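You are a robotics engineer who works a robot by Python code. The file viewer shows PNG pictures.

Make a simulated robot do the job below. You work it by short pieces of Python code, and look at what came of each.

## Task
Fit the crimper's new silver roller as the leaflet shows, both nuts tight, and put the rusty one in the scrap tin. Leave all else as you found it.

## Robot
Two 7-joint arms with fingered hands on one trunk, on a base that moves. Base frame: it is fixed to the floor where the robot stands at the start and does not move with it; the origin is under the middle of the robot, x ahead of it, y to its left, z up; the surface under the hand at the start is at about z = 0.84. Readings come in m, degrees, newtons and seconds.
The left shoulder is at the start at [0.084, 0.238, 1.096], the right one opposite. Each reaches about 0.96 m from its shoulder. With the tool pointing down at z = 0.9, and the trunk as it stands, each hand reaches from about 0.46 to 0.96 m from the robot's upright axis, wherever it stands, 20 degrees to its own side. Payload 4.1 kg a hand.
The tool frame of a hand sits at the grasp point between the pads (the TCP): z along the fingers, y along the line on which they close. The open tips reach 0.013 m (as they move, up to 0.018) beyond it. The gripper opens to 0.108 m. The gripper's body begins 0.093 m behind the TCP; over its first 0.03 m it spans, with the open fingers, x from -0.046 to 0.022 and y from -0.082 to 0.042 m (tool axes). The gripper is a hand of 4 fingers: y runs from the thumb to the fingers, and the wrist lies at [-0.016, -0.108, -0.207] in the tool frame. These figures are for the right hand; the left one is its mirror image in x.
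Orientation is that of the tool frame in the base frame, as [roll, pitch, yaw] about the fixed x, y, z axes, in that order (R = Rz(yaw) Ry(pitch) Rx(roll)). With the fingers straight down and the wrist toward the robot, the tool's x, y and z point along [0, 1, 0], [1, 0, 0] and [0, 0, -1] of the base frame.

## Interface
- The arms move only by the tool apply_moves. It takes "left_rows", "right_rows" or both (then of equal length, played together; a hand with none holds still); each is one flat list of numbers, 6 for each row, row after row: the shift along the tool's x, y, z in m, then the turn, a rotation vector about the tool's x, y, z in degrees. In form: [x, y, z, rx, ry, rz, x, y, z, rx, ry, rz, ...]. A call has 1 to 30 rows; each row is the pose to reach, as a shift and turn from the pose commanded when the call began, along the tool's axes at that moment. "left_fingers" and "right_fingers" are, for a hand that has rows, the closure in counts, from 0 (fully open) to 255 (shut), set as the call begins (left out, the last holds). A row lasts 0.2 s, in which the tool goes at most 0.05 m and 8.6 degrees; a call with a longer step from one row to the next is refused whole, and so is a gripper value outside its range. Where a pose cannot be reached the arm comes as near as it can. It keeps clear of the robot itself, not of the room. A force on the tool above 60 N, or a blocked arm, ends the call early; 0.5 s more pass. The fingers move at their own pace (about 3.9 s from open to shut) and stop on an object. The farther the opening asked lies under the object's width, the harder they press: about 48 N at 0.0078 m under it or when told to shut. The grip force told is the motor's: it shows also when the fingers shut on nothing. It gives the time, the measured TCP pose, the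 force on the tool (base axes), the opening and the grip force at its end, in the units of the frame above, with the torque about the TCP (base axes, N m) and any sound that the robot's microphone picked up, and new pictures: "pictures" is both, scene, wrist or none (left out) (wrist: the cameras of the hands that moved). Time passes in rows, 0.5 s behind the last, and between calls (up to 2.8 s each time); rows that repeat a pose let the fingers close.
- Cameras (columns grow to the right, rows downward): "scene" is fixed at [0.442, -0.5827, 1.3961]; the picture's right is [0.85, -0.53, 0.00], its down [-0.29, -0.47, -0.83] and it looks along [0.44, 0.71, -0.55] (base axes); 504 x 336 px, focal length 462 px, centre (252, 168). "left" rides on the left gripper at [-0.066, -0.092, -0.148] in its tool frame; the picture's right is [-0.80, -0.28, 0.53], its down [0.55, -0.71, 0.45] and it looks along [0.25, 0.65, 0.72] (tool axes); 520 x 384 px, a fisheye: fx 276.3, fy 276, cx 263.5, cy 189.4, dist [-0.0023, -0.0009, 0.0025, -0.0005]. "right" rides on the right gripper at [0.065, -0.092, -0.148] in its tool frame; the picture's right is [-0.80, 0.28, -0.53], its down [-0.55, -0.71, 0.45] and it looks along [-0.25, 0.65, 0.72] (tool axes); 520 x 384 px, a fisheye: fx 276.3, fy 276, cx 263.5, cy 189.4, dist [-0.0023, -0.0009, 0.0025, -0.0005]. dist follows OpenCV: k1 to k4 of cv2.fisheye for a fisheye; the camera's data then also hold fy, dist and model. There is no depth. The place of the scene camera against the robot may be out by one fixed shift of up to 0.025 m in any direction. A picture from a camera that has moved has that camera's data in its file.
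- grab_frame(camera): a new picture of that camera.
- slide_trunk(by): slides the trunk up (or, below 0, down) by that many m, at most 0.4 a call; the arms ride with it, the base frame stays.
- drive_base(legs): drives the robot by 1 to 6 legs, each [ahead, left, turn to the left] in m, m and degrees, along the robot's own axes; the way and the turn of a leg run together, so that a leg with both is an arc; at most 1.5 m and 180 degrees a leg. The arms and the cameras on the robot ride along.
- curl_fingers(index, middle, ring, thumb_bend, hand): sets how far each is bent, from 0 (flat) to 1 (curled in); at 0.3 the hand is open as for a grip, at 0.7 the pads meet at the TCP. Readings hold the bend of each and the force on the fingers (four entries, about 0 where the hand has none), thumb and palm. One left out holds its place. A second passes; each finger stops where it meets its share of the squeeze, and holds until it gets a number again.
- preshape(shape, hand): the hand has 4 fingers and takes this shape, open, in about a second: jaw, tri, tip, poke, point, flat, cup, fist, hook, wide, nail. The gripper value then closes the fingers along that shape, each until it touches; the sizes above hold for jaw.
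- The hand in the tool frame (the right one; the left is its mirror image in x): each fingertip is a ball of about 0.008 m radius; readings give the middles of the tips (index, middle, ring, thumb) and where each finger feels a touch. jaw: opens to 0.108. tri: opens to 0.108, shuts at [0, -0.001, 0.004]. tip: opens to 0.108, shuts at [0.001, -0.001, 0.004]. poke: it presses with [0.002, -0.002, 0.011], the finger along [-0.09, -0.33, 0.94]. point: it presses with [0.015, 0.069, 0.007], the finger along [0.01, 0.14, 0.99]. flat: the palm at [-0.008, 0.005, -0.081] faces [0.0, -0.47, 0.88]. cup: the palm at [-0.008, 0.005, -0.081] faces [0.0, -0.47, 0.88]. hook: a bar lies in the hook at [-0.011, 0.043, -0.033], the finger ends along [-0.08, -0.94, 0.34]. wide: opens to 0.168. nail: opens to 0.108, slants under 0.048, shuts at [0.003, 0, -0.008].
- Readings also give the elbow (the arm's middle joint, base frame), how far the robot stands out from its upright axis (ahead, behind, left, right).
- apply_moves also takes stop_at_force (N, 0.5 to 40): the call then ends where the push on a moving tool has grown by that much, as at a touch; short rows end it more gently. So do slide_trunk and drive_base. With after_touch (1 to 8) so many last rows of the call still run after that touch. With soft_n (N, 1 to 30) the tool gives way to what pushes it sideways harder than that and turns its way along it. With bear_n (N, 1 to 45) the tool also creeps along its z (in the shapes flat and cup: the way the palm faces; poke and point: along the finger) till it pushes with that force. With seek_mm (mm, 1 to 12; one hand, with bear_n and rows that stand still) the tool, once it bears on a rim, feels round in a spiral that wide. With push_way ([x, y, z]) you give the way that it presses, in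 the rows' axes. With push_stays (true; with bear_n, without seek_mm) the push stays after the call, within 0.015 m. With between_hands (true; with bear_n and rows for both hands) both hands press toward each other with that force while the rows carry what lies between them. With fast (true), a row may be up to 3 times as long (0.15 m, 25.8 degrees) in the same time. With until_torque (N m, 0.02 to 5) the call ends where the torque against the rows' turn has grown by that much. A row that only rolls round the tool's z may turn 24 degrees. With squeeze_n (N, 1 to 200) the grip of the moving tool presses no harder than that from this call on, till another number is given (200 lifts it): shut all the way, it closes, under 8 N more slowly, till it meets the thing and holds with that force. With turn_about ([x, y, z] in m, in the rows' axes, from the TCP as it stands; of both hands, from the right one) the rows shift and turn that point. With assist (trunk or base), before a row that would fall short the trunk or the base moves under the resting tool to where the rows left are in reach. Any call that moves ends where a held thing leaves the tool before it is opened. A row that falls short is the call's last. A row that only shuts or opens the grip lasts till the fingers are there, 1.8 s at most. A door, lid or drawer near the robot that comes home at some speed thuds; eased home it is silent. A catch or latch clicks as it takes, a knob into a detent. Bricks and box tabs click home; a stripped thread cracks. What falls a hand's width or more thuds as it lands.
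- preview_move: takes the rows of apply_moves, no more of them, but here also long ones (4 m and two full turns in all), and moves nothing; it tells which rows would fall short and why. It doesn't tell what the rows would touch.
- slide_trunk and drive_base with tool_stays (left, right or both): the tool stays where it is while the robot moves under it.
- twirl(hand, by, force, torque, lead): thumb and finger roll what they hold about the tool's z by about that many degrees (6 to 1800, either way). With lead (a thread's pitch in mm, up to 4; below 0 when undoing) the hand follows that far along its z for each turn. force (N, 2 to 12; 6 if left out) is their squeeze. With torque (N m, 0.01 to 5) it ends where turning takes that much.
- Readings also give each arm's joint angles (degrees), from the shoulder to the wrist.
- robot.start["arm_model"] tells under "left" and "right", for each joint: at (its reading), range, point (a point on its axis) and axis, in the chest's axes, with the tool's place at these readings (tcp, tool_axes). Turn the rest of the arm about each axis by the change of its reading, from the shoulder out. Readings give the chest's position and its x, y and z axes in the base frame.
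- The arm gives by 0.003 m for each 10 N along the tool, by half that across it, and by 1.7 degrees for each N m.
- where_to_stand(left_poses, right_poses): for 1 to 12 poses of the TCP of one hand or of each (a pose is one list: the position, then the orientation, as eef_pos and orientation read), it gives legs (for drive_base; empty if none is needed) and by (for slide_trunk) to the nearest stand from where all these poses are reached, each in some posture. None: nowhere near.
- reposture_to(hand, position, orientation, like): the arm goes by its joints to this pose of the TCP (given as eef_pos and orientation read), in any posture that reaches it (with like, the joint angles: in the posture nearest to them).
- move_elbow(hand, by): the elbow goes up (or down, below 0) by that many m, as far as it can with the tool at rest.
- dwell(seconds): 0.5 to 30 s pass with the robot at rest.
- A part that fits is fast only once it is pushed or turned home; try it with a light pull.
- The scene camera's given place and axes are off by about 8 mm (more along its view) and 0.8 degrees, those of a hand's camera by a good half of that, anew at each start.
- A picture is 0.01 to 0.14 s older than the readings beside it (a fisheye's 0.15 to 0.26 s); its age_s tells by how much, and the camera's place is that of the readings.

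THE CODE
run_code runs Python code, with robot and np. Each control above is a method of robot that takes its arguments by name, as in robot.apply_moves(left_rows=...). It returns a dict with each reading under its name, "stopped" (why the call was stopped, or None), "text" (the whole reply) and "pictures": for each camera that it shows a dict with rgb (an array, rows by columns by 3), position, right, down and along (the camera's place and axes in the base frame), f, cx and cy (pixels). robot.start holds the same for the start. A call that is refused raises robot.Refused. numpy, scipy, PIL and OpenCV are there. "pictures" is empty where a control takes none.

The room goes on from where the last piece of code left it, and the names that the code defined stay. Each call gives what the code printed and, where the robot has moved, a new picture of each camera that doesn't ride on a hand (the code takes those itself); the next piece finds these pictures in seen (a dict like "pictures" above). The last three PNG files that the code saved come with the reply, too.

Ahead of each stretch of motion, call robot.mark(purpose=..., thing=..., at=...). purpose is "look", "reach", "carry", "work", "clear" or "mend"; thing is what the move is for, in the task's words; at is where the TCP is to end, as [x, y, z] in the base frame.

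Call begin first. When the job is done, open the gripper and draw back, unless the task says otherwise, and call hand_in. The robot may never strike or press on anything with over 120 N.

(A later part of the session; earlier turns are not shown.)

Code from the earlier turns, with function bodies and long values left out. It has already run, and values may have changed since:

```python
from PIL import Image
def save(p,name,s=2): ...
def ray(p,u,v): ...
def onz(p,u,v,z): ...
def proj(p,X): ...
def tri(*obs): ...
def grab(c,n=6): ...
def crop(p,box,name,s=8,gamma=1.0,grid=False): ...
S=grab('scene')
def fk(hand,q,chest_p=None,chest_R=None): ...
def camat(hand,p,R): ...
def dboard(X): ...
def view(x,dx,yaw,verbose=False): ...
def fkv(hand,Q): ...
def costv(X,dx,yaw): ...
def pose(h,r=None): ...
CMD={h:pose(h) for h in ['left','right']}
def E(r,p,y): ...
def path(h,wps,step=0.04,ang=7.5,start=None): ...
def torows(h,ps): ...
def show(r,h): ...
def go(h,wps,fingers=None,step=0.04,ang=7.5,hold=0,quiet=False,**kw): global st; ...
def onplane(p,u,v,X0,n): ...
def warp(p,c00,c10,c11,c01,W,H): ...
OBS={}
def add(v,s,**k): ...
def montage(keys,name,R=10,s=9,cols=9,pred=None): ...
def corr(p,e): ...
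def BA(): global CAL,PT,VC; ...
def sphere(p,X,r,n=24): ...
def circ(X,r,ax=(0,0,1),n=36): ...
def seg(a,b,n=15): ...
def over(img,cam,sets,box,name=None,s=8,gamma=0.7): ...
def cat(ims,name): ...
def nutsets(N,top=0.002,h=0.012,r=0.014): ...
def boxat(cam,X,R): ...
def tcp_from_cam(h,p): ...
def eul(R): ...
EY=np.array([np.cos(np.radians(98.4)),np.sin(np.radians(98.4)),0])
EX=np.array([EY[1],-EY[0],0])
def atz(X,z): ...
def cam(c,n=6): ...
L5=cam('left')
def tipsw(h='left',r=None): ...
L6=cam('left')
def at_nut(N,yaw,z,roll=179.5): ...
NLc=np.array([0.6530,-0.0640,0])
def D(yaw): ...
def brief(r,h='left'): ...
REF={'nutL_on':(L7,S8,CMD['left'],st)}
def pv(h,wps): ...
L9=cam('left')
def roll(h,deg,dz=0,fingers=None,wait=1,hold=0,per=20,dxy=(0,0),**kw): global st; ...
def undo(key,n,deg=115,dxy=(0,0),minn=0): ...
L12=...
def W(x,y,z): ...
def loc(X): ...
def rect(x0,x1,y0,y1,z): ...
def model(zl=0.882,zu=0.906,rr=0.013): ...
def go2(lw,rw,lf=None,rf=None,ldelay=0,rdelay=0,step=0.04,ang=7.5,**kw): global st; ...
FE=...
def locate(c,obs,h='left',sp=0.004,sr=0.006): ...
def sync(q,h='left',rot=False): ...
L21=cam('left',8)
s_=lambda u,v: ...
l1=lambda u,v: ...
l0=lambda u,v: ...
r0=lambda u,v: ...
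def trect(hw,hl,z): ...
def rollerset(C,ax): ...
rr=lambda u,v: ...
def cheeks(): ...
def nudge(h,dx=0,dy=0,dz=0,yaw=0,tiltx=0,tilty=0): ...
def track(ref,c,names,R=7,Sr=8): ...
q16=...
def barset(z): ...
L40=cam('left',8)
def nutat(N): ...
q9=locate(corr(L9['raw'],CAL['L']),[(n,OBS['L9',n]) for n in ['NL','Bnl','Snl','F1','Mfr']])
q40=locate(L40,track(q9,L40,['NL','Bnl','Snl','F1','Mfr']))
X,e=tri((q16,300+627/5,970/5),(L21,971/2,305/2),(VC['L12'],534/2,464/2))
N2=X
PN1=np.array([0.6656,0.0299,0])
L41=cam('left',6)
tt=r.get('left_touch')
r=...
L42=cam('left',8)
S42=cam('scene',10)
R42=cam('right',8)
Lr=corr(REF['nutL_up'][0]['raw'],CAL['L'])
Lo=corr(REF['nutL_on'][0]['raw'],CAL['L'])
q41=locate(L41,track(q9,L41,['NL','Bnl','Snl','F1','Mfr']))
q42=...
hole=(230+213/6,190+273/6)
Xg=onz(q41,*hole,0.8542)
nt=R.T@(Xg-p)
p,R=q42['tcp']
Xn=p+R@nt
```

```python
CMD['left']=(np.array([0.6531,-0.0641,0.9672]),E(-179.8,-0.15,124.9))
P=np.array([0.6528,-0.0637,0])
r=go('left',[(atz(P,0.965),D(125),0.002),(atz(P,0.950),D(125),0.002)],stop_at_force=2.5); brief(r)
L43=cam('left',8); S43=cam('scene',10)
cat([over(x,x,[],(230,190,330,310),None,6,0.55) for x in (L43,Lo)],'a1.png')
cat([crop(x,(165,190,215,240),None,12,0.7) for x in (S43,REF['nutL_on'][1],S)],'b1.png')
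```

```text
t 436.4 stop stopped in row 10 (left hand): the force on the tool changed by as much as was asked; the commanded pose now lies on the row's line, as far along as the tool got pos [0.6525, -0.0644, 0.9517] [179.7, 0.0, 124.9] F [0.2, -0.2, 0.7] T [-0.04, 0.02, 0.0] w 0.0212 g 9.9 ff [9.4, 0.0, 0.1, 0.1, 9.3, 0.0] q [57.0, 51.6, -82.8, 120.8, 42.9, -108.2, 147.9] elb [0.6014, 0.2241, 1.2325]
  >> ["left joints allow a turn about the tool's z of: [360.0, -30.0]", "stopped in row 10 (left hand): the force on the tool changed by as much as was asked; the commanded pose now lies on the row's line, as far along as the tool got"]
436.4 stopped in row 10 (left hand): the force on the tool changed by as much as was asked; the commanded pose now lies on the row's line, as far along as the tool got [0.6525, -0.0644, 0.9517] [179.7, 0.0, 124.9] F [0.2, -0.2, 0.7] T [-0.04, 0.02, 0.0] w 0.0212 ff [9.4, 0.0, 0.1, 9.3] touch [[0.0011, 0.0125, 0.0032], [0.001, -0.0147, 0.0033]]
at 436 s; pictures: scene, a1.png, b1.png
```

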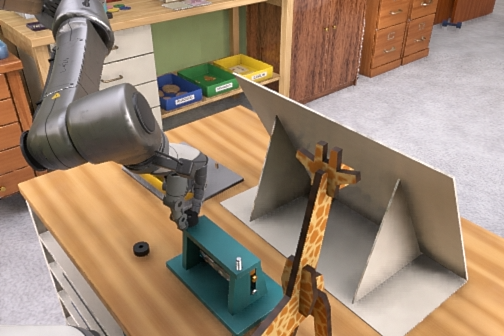

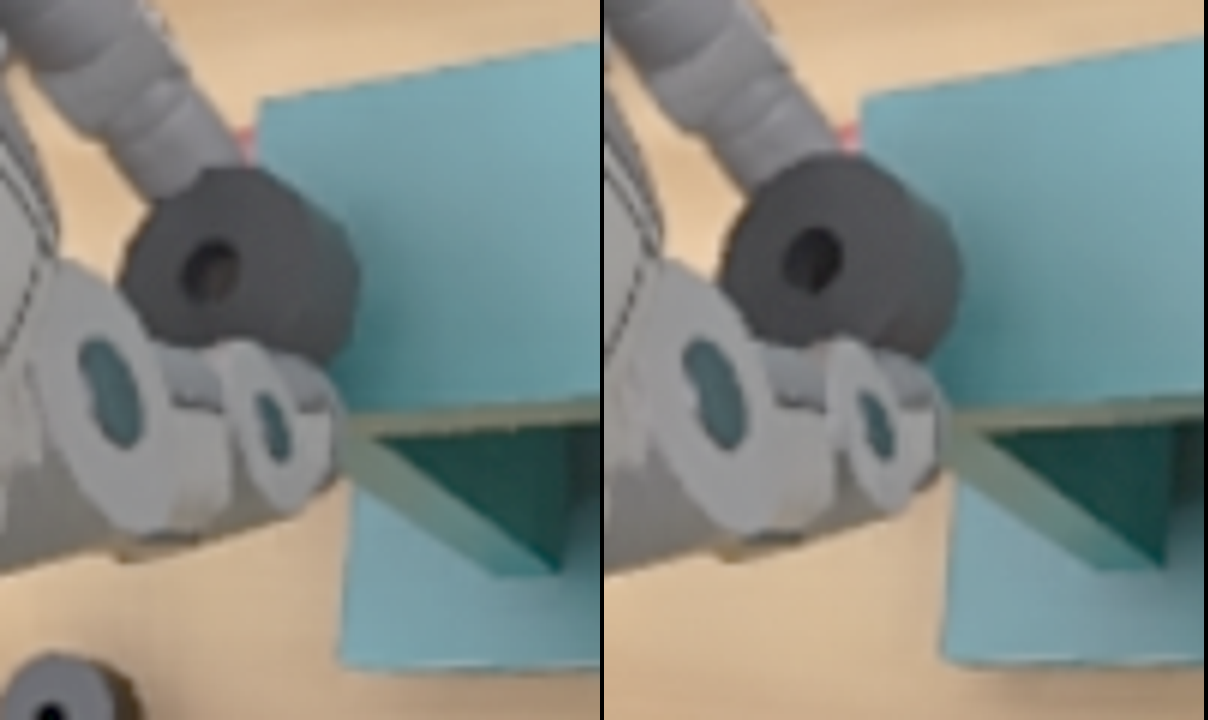

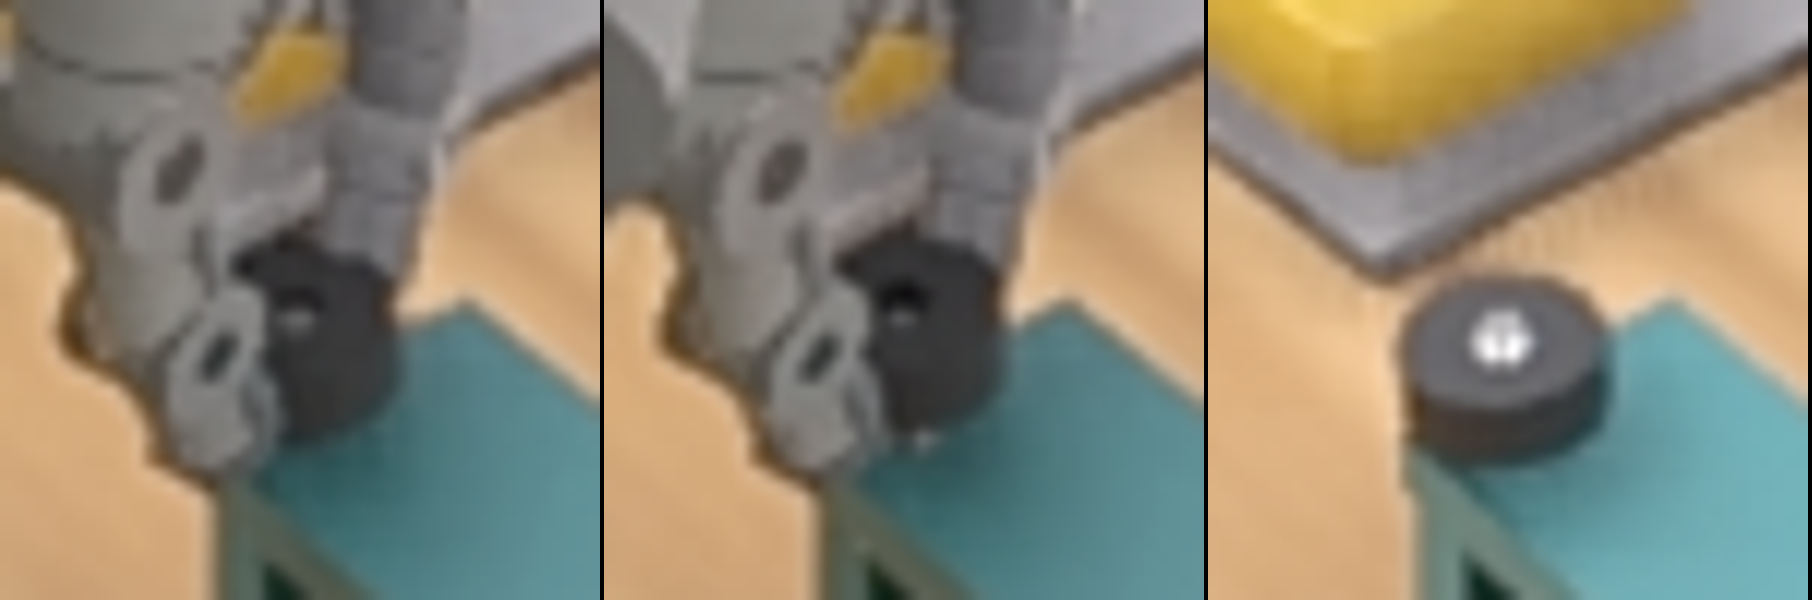

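```python
CMD['left']=(atz(P,0.9517),D(125))
robot.mark(purpose='work',thing='left nut',at=list(atz(P,0.9465)))
TURN={'L':0,'R':0}
def cw(key,deg=120,push=0.0011,first=False,tq=0.12,sq=10,per=20):
    y0=eul(CMD['left'][1])[2]; p0=CMD['left'][0].copy()
    if not first: roll('left',0,fingers=255,wait=0,squeeze_n=sq)
    r=roll('left',-deg,dz=-push,wait=0,until_torque=tq,per=per)
    y1=r['left_orientation'][2]; TURN[key]+=y0-y1; print(round(TURN[key]),end=' '); brief(r)
    ex=[l for l in r['text'].split('\n') if 'sound' in l or 'heard' in l]
    if ex: print(ex)
    if r['stopped']: CMD['left']=(p0-[0,0,push*(y0-y1)/deg],D(y1))
    return r
def back(deg=120,dz=0.0006,**kw): return roll('left',deg,dz=dz,fingers=168,**kw)
r=cw('L',first=True)
for i in range(3):
    if r['stopped']: break
    back(dz=-0.0003 if i==0 else 0.0006); r=cw('L')
L44=cam('left',8); S44=cam('scene',10)
cat([over(x,x,[],(230,190,330,310),None,6,0.55) for x in (L44,L43)],'a1.png')
cat([crop(x,(165,190,215,240),None,12,0.7) for x in (S44,S43,S)],'b1.png')
```

```text
120 438.1 None [0.6538, -0.0647, 0.9521] [180.0, -0.4, 4.9] F [-0.5, -2.8, 1.7] T [-0.02, -0.04, 0.05] w 0.0215 ff [11.6, 0.0, 0.0, 8.7] touch [[-0.0011, 0.0144, 0.0046], [0.0007, -0.0127, 0.004]]
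240 445.7 None [0.6524, -0.0659, 0.9495] [179.8, -0.4, 5.3] F [-0.6, -3.3, -1.0] T [-0.08, 0.0, 0.02] w 0.0219 ff [10.4, 0.0, 0.0, 7.3] touch [[0.0, 0.0126, 0.004], [0.0009, -0.0141, 0.0033]]
360 451.6 None [0.6539, -0.0647, 0.9496] [179.8, -0.5, 4.9] F [-0.4, -3.8, 0.9] T [-0.06, 0.01, 0.02] w 0.0211 ff [10.9, 0.1, 0.0, 7.5] touch [[0.0002, 0.0123, 0.005], [0.0012, -0.0132, 0.0028]]
480 457.8 None [0.6537, -0.0645, 0.95] [179.9, -0.1, 5.0] F [3.3, -5.1, -0.1] T [-0.04, -0.05, 0.05] w 0.0229 ff [11.5, 0.0, 0.1, 6.9] touch [[-0.0009, 0.0134, 0.0038], [0.001, -0.0139, 0.0025]]
at 458 s; pictures: scene, a1.png, b1.png
```

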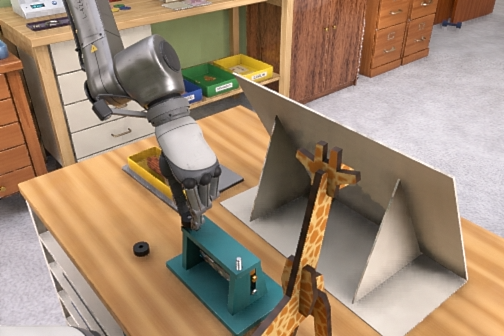

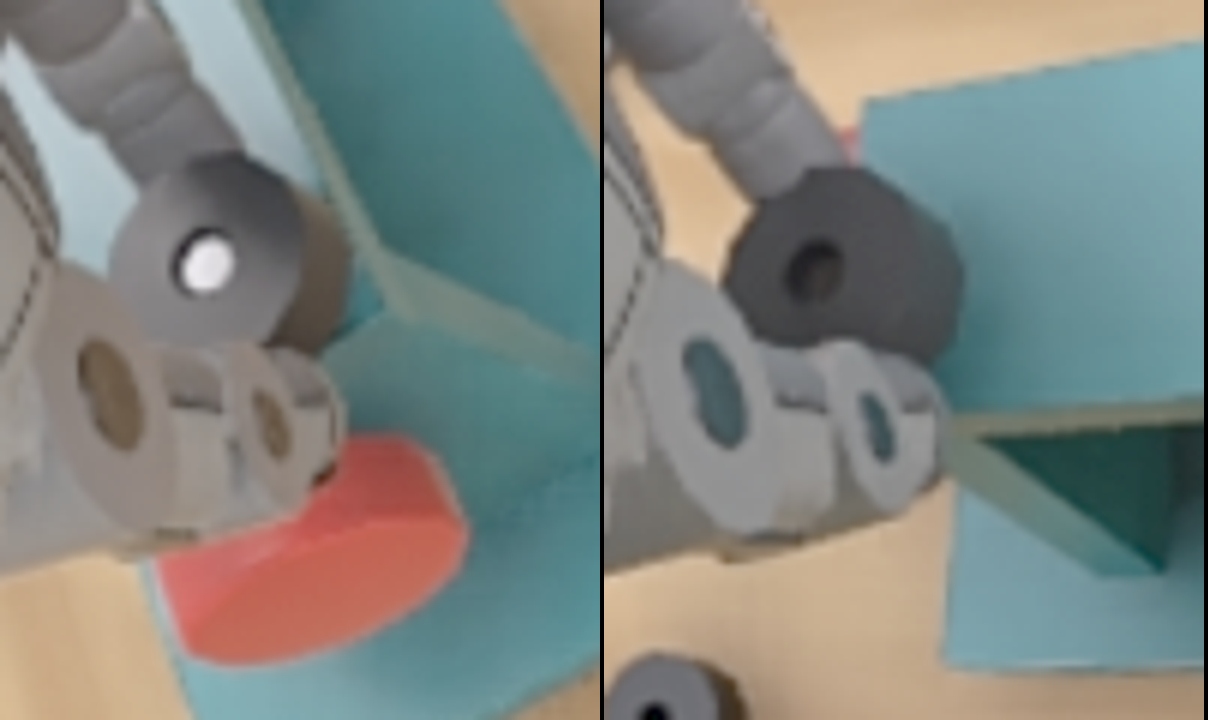

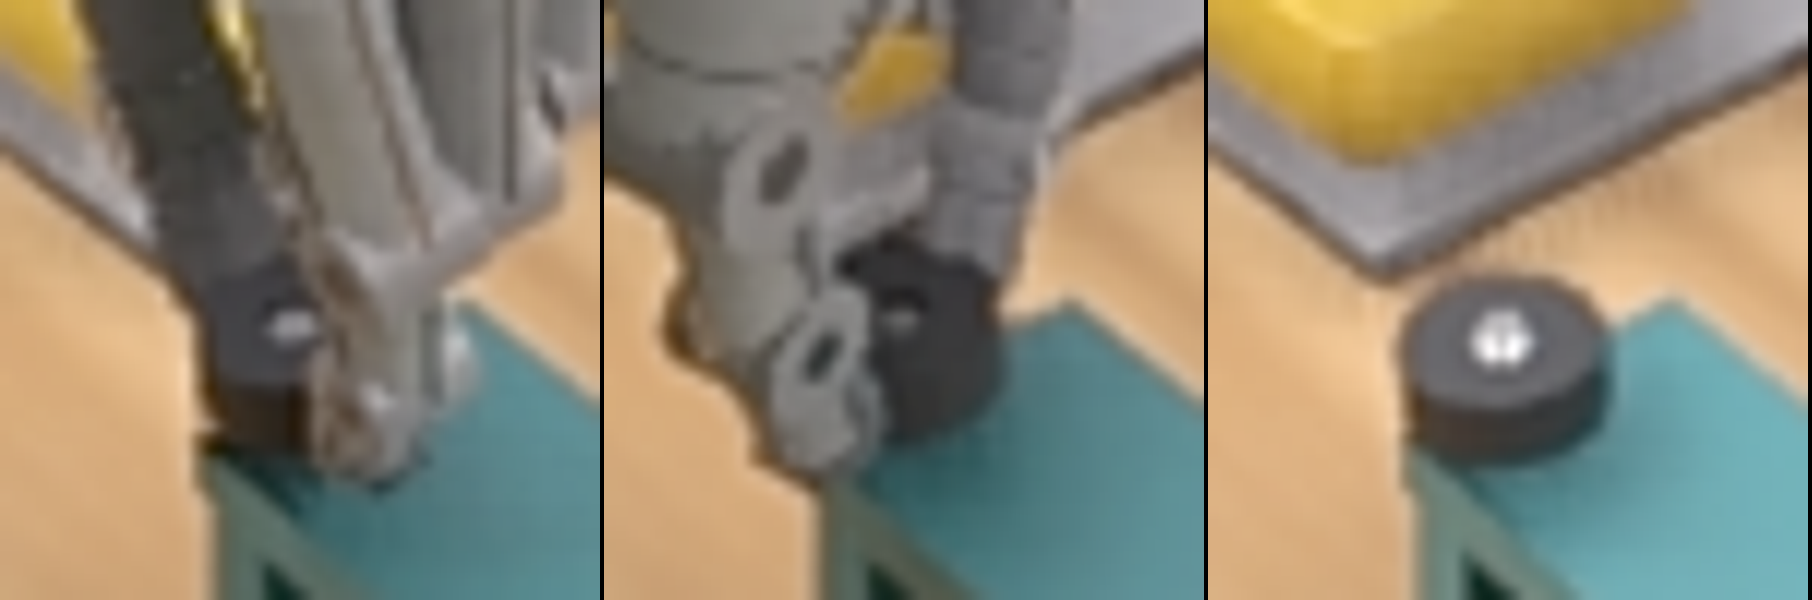

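```python
for i in range(8):
    back(dz=0.0004,dxy=(0,-0.0008) if i==0 else (0,0)); r=cw('L',push=0.0007,per=20 if TURN['L']<1050 else 10,sq=10 if TURN['L']<1050 else 12)
    if r['stopped']: break
print(CMD['left'][0])
L44=cam('left',8); S44=cam('scene',10); R44=cam('right',8)
cat([over(x,x,[],(230,190,330,310),None,6,0.55) for x in (L44,L6)],'a1.png')
cat([crop(x,(165,190,215,240),None,12,0.7) for x in (S44,S)]+[crop(R44,(75,0,125,40),None,12,0.7)],'b1.png')
```

```text
600 464.7 None [0.6531, -0.0648, 0.9482] [179.8, -0.6, 5.1] F [-0.9, -2.1, 0.4] T [-0.04, 0.0, 0.04] w 0.0217 ff [10.5, 0.0, 0.0, 8.8] touch [[-0.0006, 0.0126, 0.0044], [0.0016, -0.0143, 0.0036]]
720 470.6 None [0.6528, -0.0645, 0.9482] [179.6, -0.3, 4.9] F [0.2, -0.1, 0.1] T [-0.06, -0.03, 0.02] w 0.022 ff [9.8, 0.0, 0.0, 9.2] touch [[0.0, 0.0132, 0.0048], [0.0009, -0.0138, 0.0024]]
840 478.1 None [0.6513, -0.0654, 0.9477] [179.8, -0.4, 4.6] F [-1.1, -1.4, 0.3] T [-0.04, 0.02, -0.01] w 0.0211 ff [10.2, 0.0, 0.1, 8.4] touch [[0.0, 0.0131, 0.0044], [0.001, -0.0142, 0.0023]]
960 485.6 None [0.6525, -0.0658, 0.947] [179.9, -0.4, 5.0] F [-0.1, -2.6, 0.7] T [-0.03, 0.0, 0.0] w 0.0238 ff [10.1, 0.0, 0.0, 7.4] touch [[-0.0007, 0.0126, 0.0039], [0.0022, -0.0154, 0.0026]]
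1080 491.6 None [0.6532, -0.0651, 0.9481] [179.8, -0.5, 5.1] F [-0.7, -1.9, 0.1] T [-0.02, -0.02, -0.02] w 0.0218 ff [10.3, 0.1, 0.0, 8.6] touch [[0.0004, 0.0132, 0.005], [0.0014, -0.0146, 0.0032]]
1200 499.2 None [0.6522, -0.0664, 0.9483] [179.5, -0.3, 4.8] F [-1.9, -2.3, 0.3] T [-0.02, 0.0, 0.04] w 0.0228 ff [13.2, 0.0, 0.1, 10.9] touch [[0.0002, 0.0127, 0.0039], [0.0009, -0.0146, 0.0027]]
1320 506.4 None [0.6532, -0.0655, 0.9471] [179.7, -0.2, 5.4] F [-2.2, -2.0, 0.7] T [-0.01, -0.02, 0.16] w 0.0222 ff [12.9, 0.0, 0.0, 11.9] touch [[-0.0003, 0.012, 0.0039], [0.0018, -0.014, 0.002]]
1359 512.3 stopped in row 5 (left hand): the torque grew by the amount asked; the commanded pose is now the measured one [0.6532, -0.0648, 0.9467] [179.9, -0.4, 85.9] F [0.0, 0.8, -0.4] T [-0.02, -0.01, 0.09] w 0.0224 ff [10.6, 0.0, 0.0, 11.2] touch [[-0.0007, 0.013, 0.0037], [0.0016, -0.0141, 0.0032]]
[ 0.6528 -0.0645  0.9463]
at 512 s; pictures: scene, a1.png, b1.png
```

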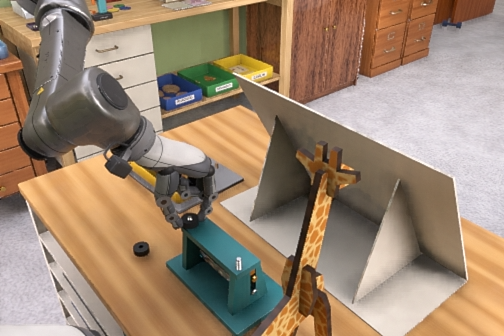

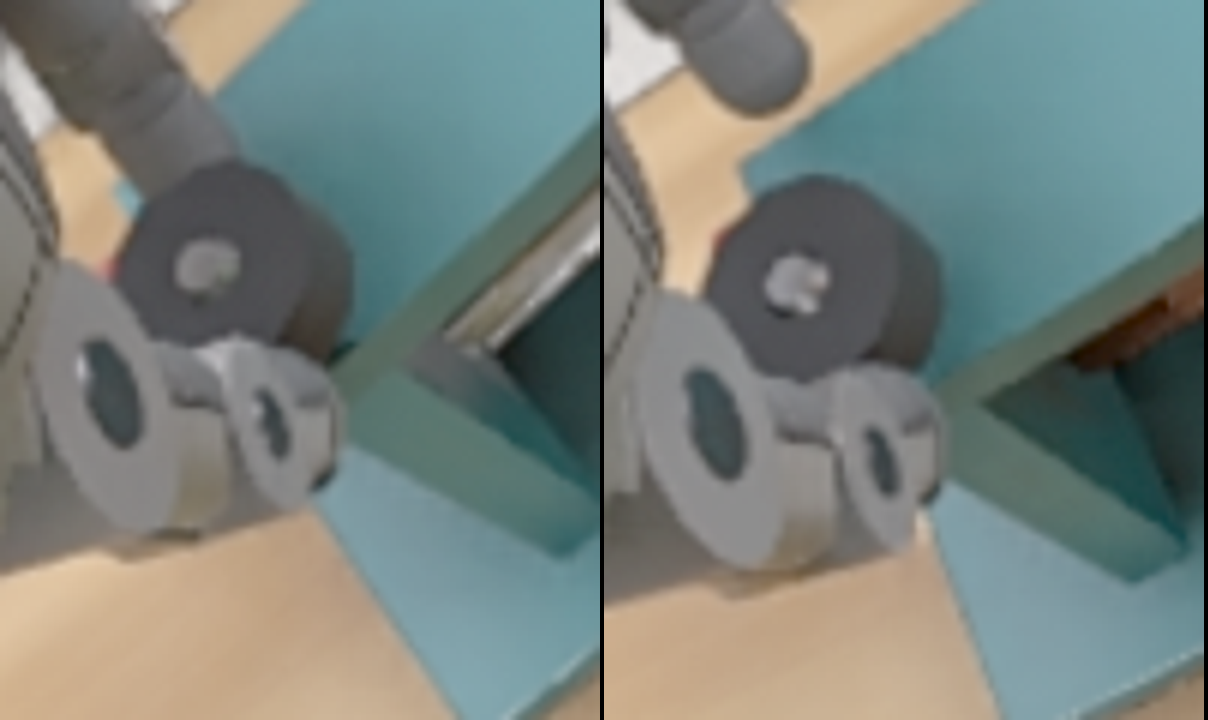

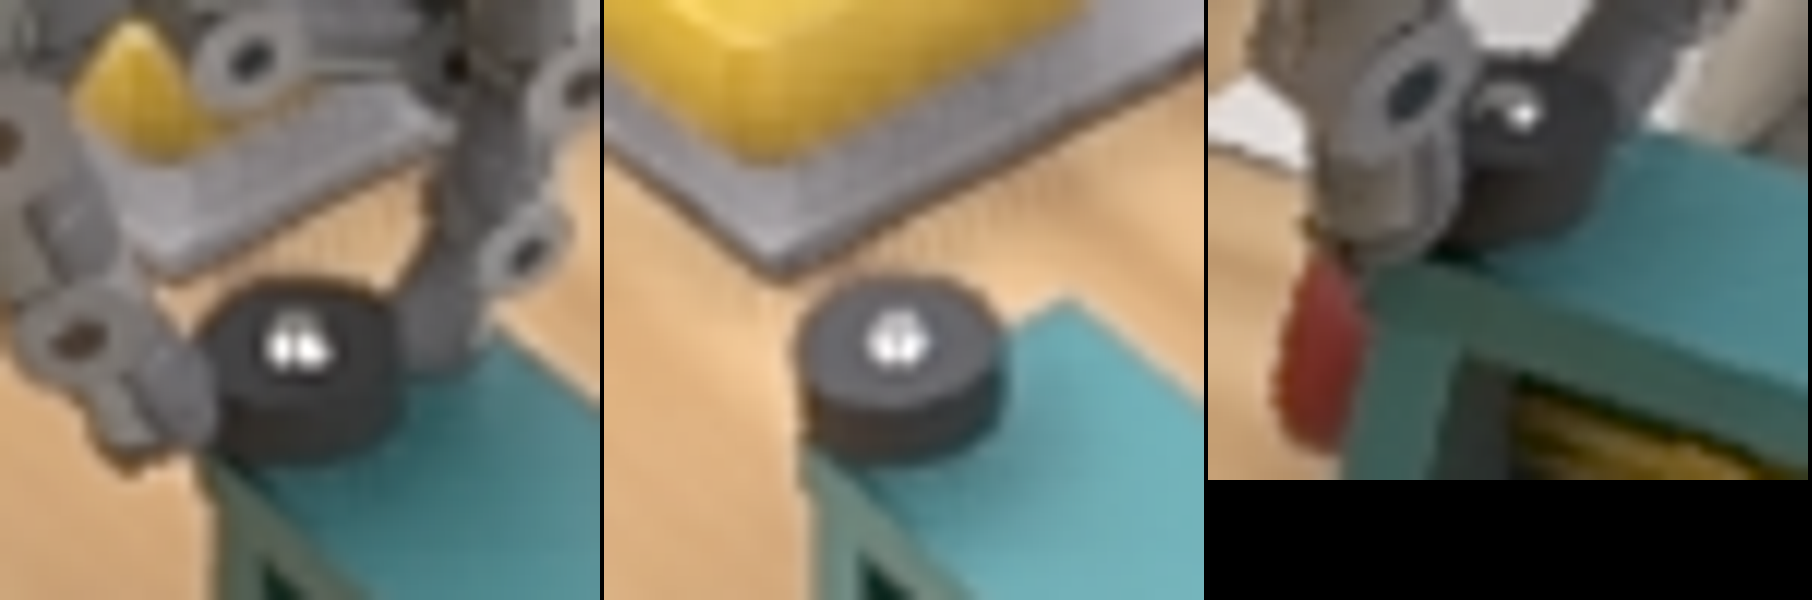

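```python
CMD['left']=(np.array([0.653,-0.0647,0.9468]),E(179.9,-0.4,85.9))
r=roll('left',-24,wait=0,per=4,hold=1,until_torque=0.2); brief(r); print(r['left_fingertips'],[l for l in r['text'].split('\n') if not l.startswith(('t:','left_','right_','trunk travel','robot x','stands out','chest '))])
L45=cam('left',8)
def topview(c,N,z,R=0.022,W_=600):
    N=atz(N,z); im=warp(c,N+R*EX+R*EY,N+R*EX-R*EY,N-R*EX-R*EY,N-R*EX+R*EY,W_,W_); return Image.fromarray((255*(im/255.)**0.55).astype(np.uint8))
cat([topview(x,FE['NL'],0.946) for x in (corr(L5['raw'],CAL['L']),L44,L45)],'a1.png')
```

```text
514.9 None [0.653, -0.0652, 0.9464] [-179.7, 0.0, 61.5] F [0.8, 1.3, -0.9] T [-0.01, -0.03, 0.17] w 0.0227 ff [10.2, 0.0, 0.1, 10.2] touch [[0.0006, 0.013, 0.0043], [0.0007, -0.0141, 0.0023]]
[[-0.0007, 0.0176, 0.0044], [0.0093, -0.003, -0.0629], [0.027, -0.0049, -0.0708], [0.0006, -0.0202, 0.0032]] ["left joints allow a turn about the tool's z of: [360.0, -90.0]"]
at 515 s; pictures: scene, a1.png
```

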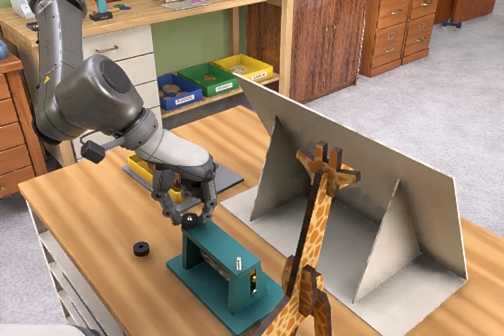

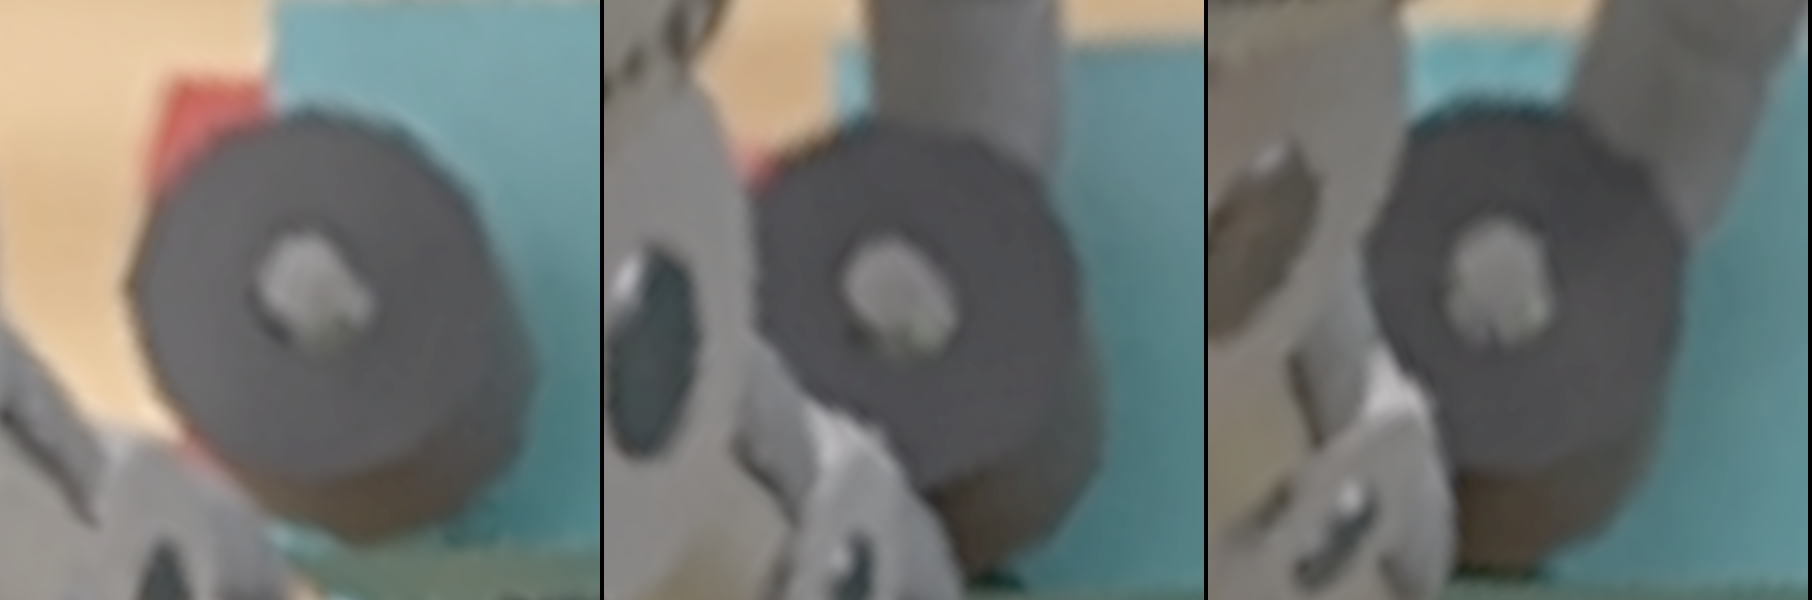

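```python
cat([crop(x,(244,208,296,260),None,17,0.5) for x in (L44,L45)],'a1.png')
```

```text
at 515 s; pictures: a1.png
```

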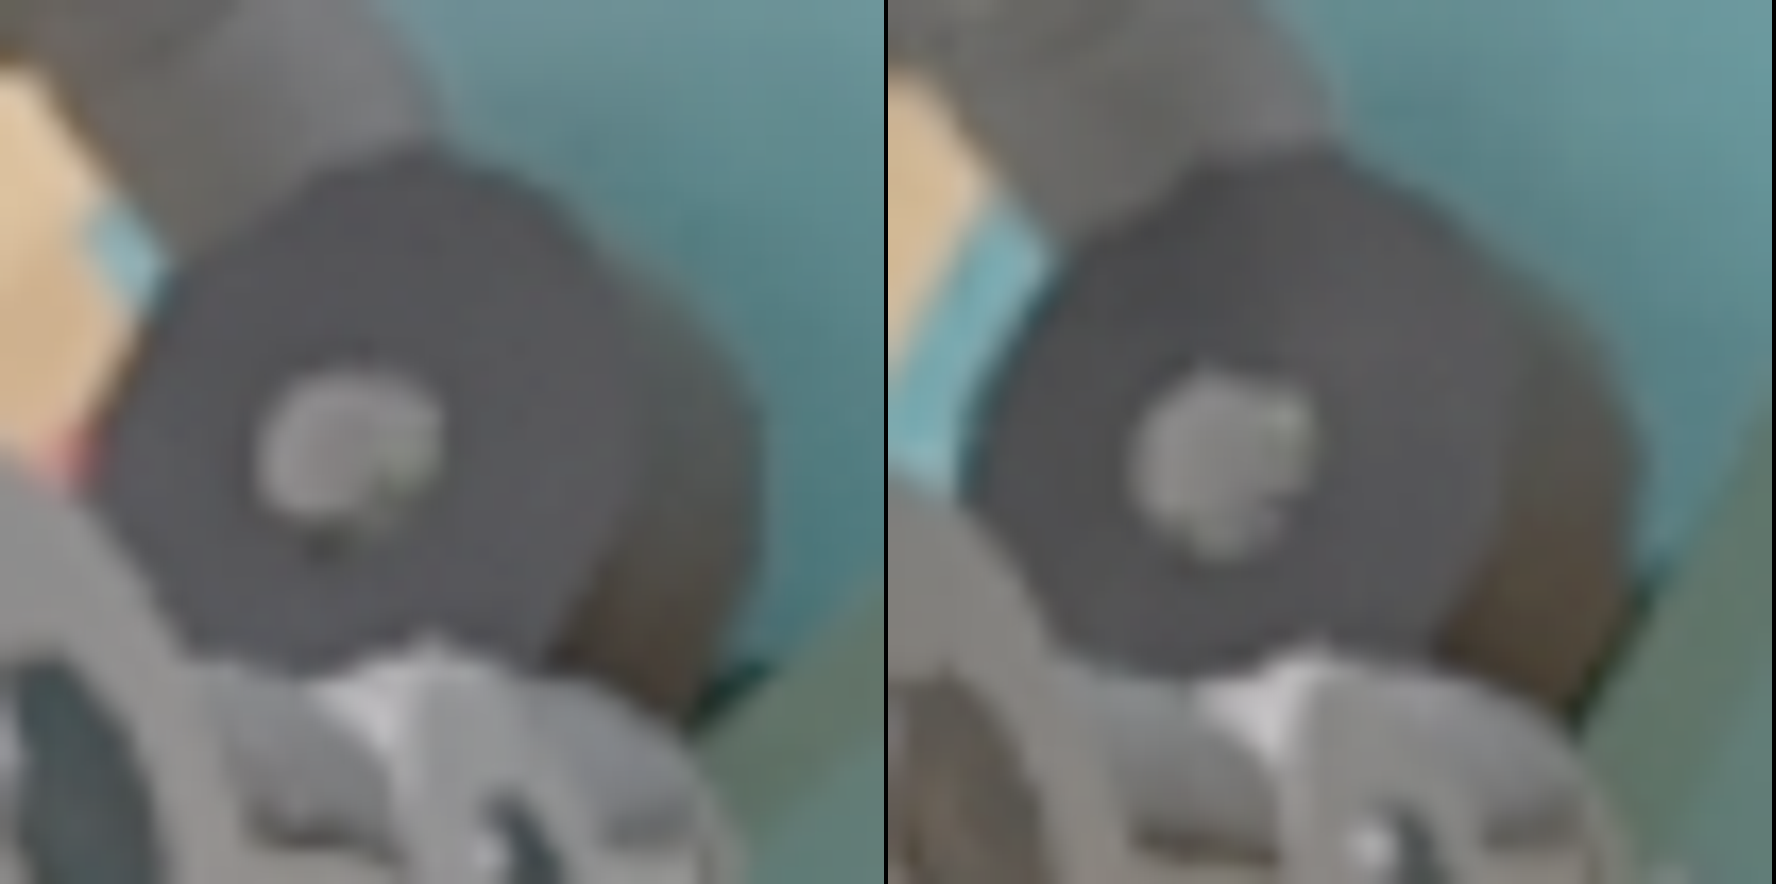

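```python
def sounds(r): return [l for l in r['text'].split('\n') if not l.startswith(('t:','left','right','trunk travel','robot x','stands out','chest '))]
r=roll('left',-20,fingers=255,squeeze_n=16,wait=2,per=4,hold=1,until_torque=0.14); brief(r); print(sounds(r))
L46=cam('left',8)
cat([crop(x,(244,208,296,260),None,17,0.5) for x in (L45,L46)],'a1.png')
```

```text
516.9 stopped in row 6 (left hand): the torque grew by the amount asked; the commanded pose is now the measured one [0.6527, -0.0642, 0.9463] [-179.8, -0.2, 49.2] F [0.2, 1.0, -0.4] T [0.01, -0.01, 0.26] w 0.0217 ff [16.4, 0.1, 0.1, 16.8] touch [[-0.0013, 0.0138, 0.0038], [0.0016, -0.0149, 0.0024]]
['stopped in row 6 (left hand): the torque grew by the amount asked; the commanded pose is now the measured one']
at 517 s; pictures: scene, a1.png
```

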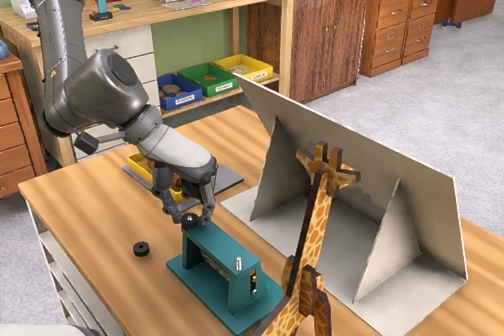

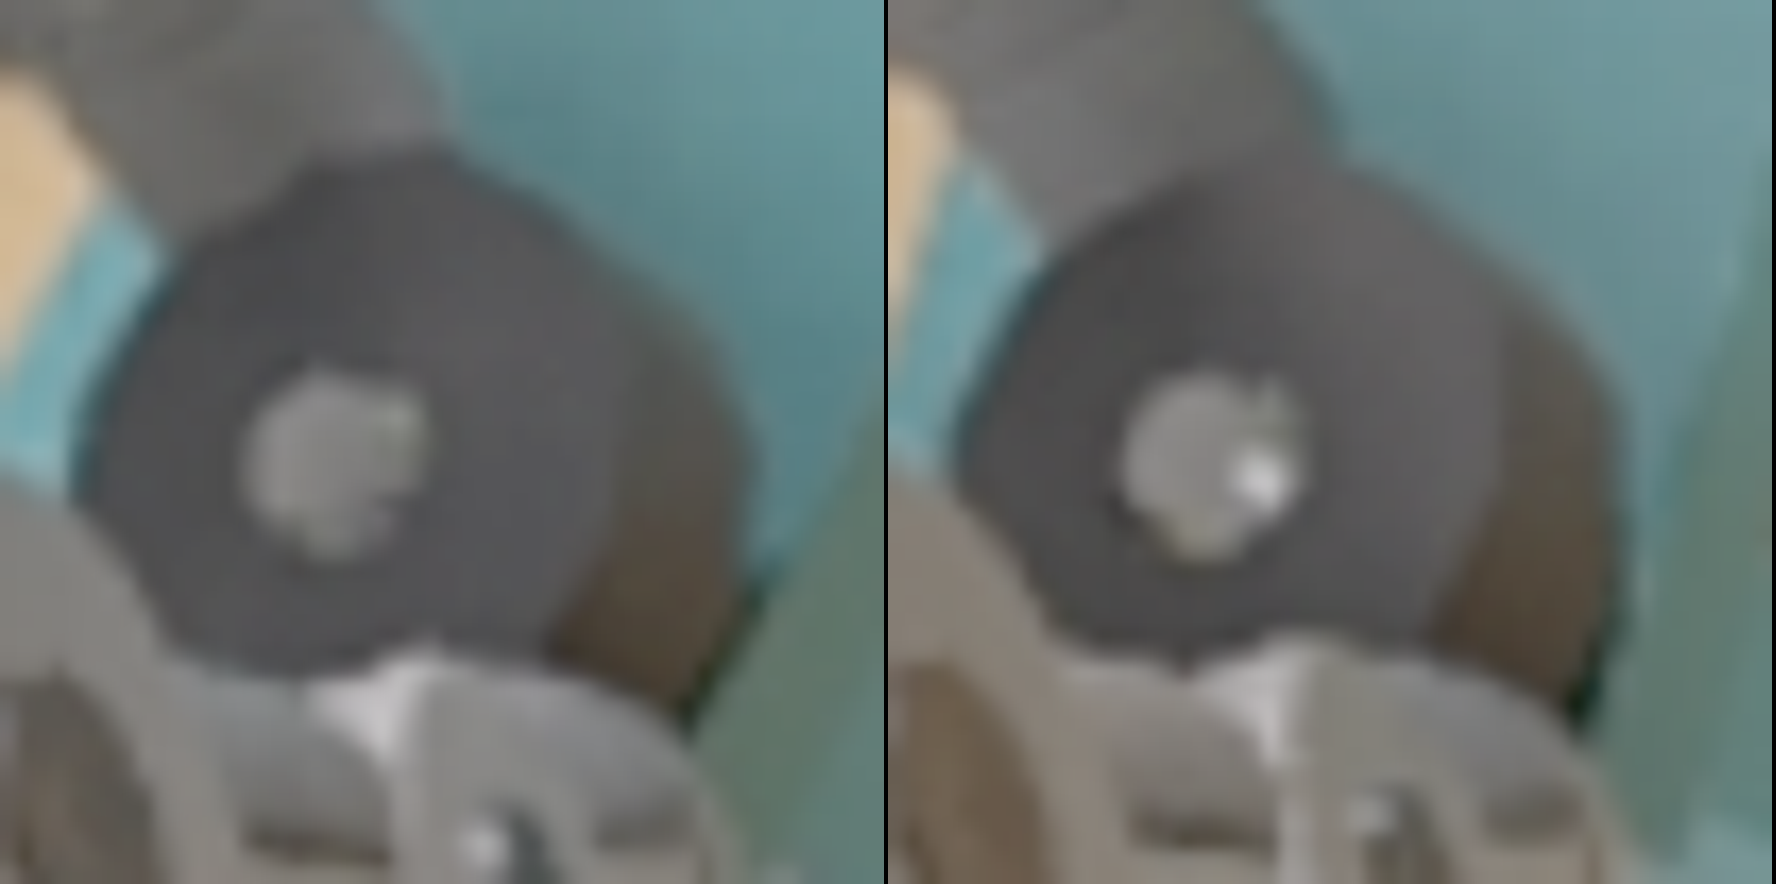

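```python
CMD['left']=(np.array([0.6528,-0.0646,0.9465]),E(-179.8,-0.2,49.2))
robot.mark(purpose='clear',thing='left nut',at=[0.653,-0.064,0.98])
r=roll('left',0,fingers=160,wait=0); brief(r)
PN2=np.array([0.5918,0.0184,0])
wps=[([0.6525,-0.064,0.976],D(52),0.015),([0.60,0.005,0.965],D(100)),(atz(PN2,0.90),D(113),0.03),(atz(PN2,0.876),D(113),0.012)]
if pv('left',wps):
    robot.mark(purpose='reach',thing='right nut',at=list(atz(PN2,0.854)))
    r=go('left',wps,fingers=155,hold=2)
L47=cam('left',8); print(tcp_from_cam('left',L47['raw'])[0])
q12=locate(corr(L12['raw'],CAL['L']),[(n,OBS['L12',n]) for n in ['NL','Bnl','Snl','Tfl','Mfr']])
q47=locate(L47,track(q12,L47,['Bnl','Snl','Mfr']),sp=0.0015,sr=0.003)
over(L47,q47,nutat(N2),(210,180,340,310),'a1.png',7,0.55)
```

```text
518.5 None [0.6527, -0.0643, 0.9463] [-179.9, -0.4, 48.8] F [-0.02, -0.08, 0.1] T [-0.02, 0.01, -0.02] w 0.0404 ff [0.1, 0.0, 0.1, 0.0] touch []
t 521.8 stop None pos [0.5925, 0.0183, 0.8762] [-179.8, -0.1, 112.2] F [0.2, -0.8, -0.4] T [-0.03, 0.0, 0.02] w 0.042 g 0.1 ff [0.0, 0.0, 0.1, 0.0, 0.0, 0.1] q [39.5, 58.3, -86.9, 127.9, 18.6, -100.3, 140.0] elb [0.5472, 0.3114, 1.1824]
  >> ["left joints allow a turn about the tool's z of: [360.0, -40.0]"]
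[0.5915 0.0172 0.8766]
res px [-0.7 -0.4 -0.1  0.1  0.2  0.1  1.   0.5 -0.4 -0.1] tcp [0.5886 0.0192 0.8554] local [-0.072   0.152   0.8554] [-179.98   -0.07  112.97]
res px [-0.1  0.2  0.3 -0.1 -0.2 -0.1] tcp [0.5899 0.0174 0.8763] local [-0.0709  0.15    0.8763] [-179.83   -0.08  112.16]
at 522 s; pictures: scene, a1.png
```

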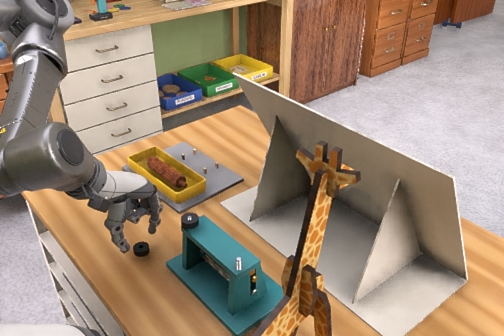

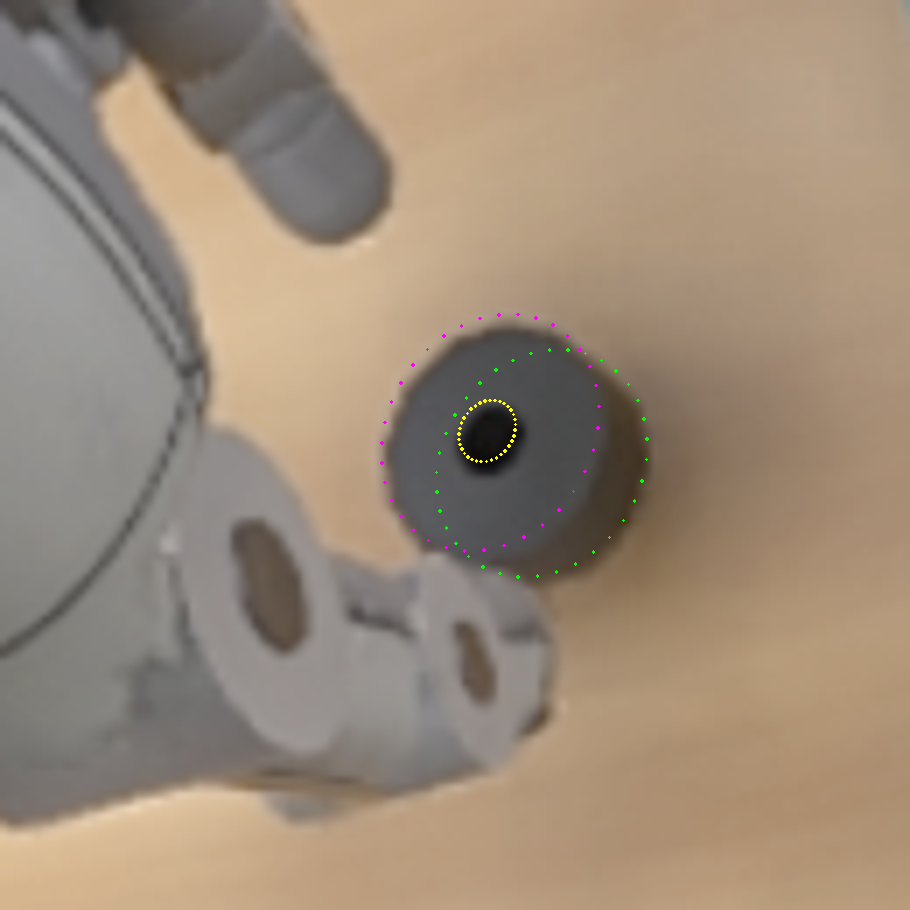

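```python
CMD['left']=(np.array([0.5902,0.0175,0.8763]),E(-179.82,-0.1,112.2))
PN2=np.array([0.5915,0.0176,0])
r=go('left',[(atz(PN2,0.859),D(113),0.007),(atz(PN2,0.8545),D(113),0.0025)],fingers=165,quiet=True)
r=roll('left',0,fingers=255,wait=1,hold=2,squeeze_n=10); brief(r)
L48=cam('left',6); q48=locate(L48,track(q12,L48,['Bnl','Snl','Mfr']),sp=0.0015,sr=0.003)
tt=r.get('left_touch')
P=atz(FE['NR'],0)+[0.0003,0.0003,0]
if tt and tt[0] and tt[3] and tt[0][2]<0.008 and r['left_grip_width']>0.018:
    robot.mark(purpose='carry',thing='right nut',at=list(atz(P,0.951)))
    wps=[(atz(PN2,0.88),D(113),0.013),([0.585,-0.005,0.955],D(113)),([0.62,-0.12,0.985],D(113)),(atz(P,0.977),D(113),0.02),(atz(P,0.967),D(113),0.004)]
    if pv('left',wps): r=go('left',wps,step=0.03,hold=1); brief(r)
L49=cam('left',8); S49=cam('scene',10); print(P,tcp_from_cam('left',L49['raw'])[0])
Lr=corr(REF['nutR_up'][0]['raw'],CAL['L']); Lo=corr(REF['nutR_on'][0]['raw'],CAL['L'])
cat([over(x,x,[FE[k] for k in FE],(230,180,380,310),None,6,0.55) for x in (L49,Lr)],'a1.png')
crop(S49,(215,230,265,280),'b1.png',14,0.7); save(L49,'c1.png',3)
```

```text
525.1 None [0.5934, 0.0183, 0.8542] [179.4, 0.2, 113.4] F [0.08, -0.08, 0.01] T [-0.01, -0.02, 0.01] w 0.0244 ff [3.5, 0.1, 0.1, 3.5] touch [[-0.0002, 0.0147, 0.0046], [-0.0015, -0.0129, 0.0034]]
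res px [ 0.1  0.1 -0.1 -0.1 -0.   0. ] tcp [0.5916 0.0181 0.8538] local [-0.0691  0.1504  0.8538] [179.48   0.2  113.34]
t 529.8 stop None pos [0.6723, -0.1818, 0.9687] [179.4, 0.2, 113.4] F [0.0, 0.4, 0.0] T [-0.01, 0.0, 0.0] w 0.0267 g 5.0 ff [3.6, 0.0, 0.1, 0.0, 3.8, 0.0] q [67.0, 40.1, -86.6, 107.2, 44.6, -101.6, 138.0] elb [0.6081, 0.1241, 1.2534]
  >> ["left joints allow a turn about the tool's z of: [360.0, -40.0]"]
529.8 None [0.6723, -0.1818, 0.9687] [179.4, 0.2, 113.4] F [0.0, 0.4, 0.0] T [-0.01, 0.0, 0.0] w 0.0267 ff [3.6, 0.0, 0.1, 3.8] touch [[-0.0019, 0.015, 0.0048], [-0.0002, -0.0129, 0.0038]]
[ 0.6703 -0.1827  0.    ] [ 0.6711 -0.1811  0.9673]
at 530 s; pictures: scene, a1.png, b1.png, c1.png
```

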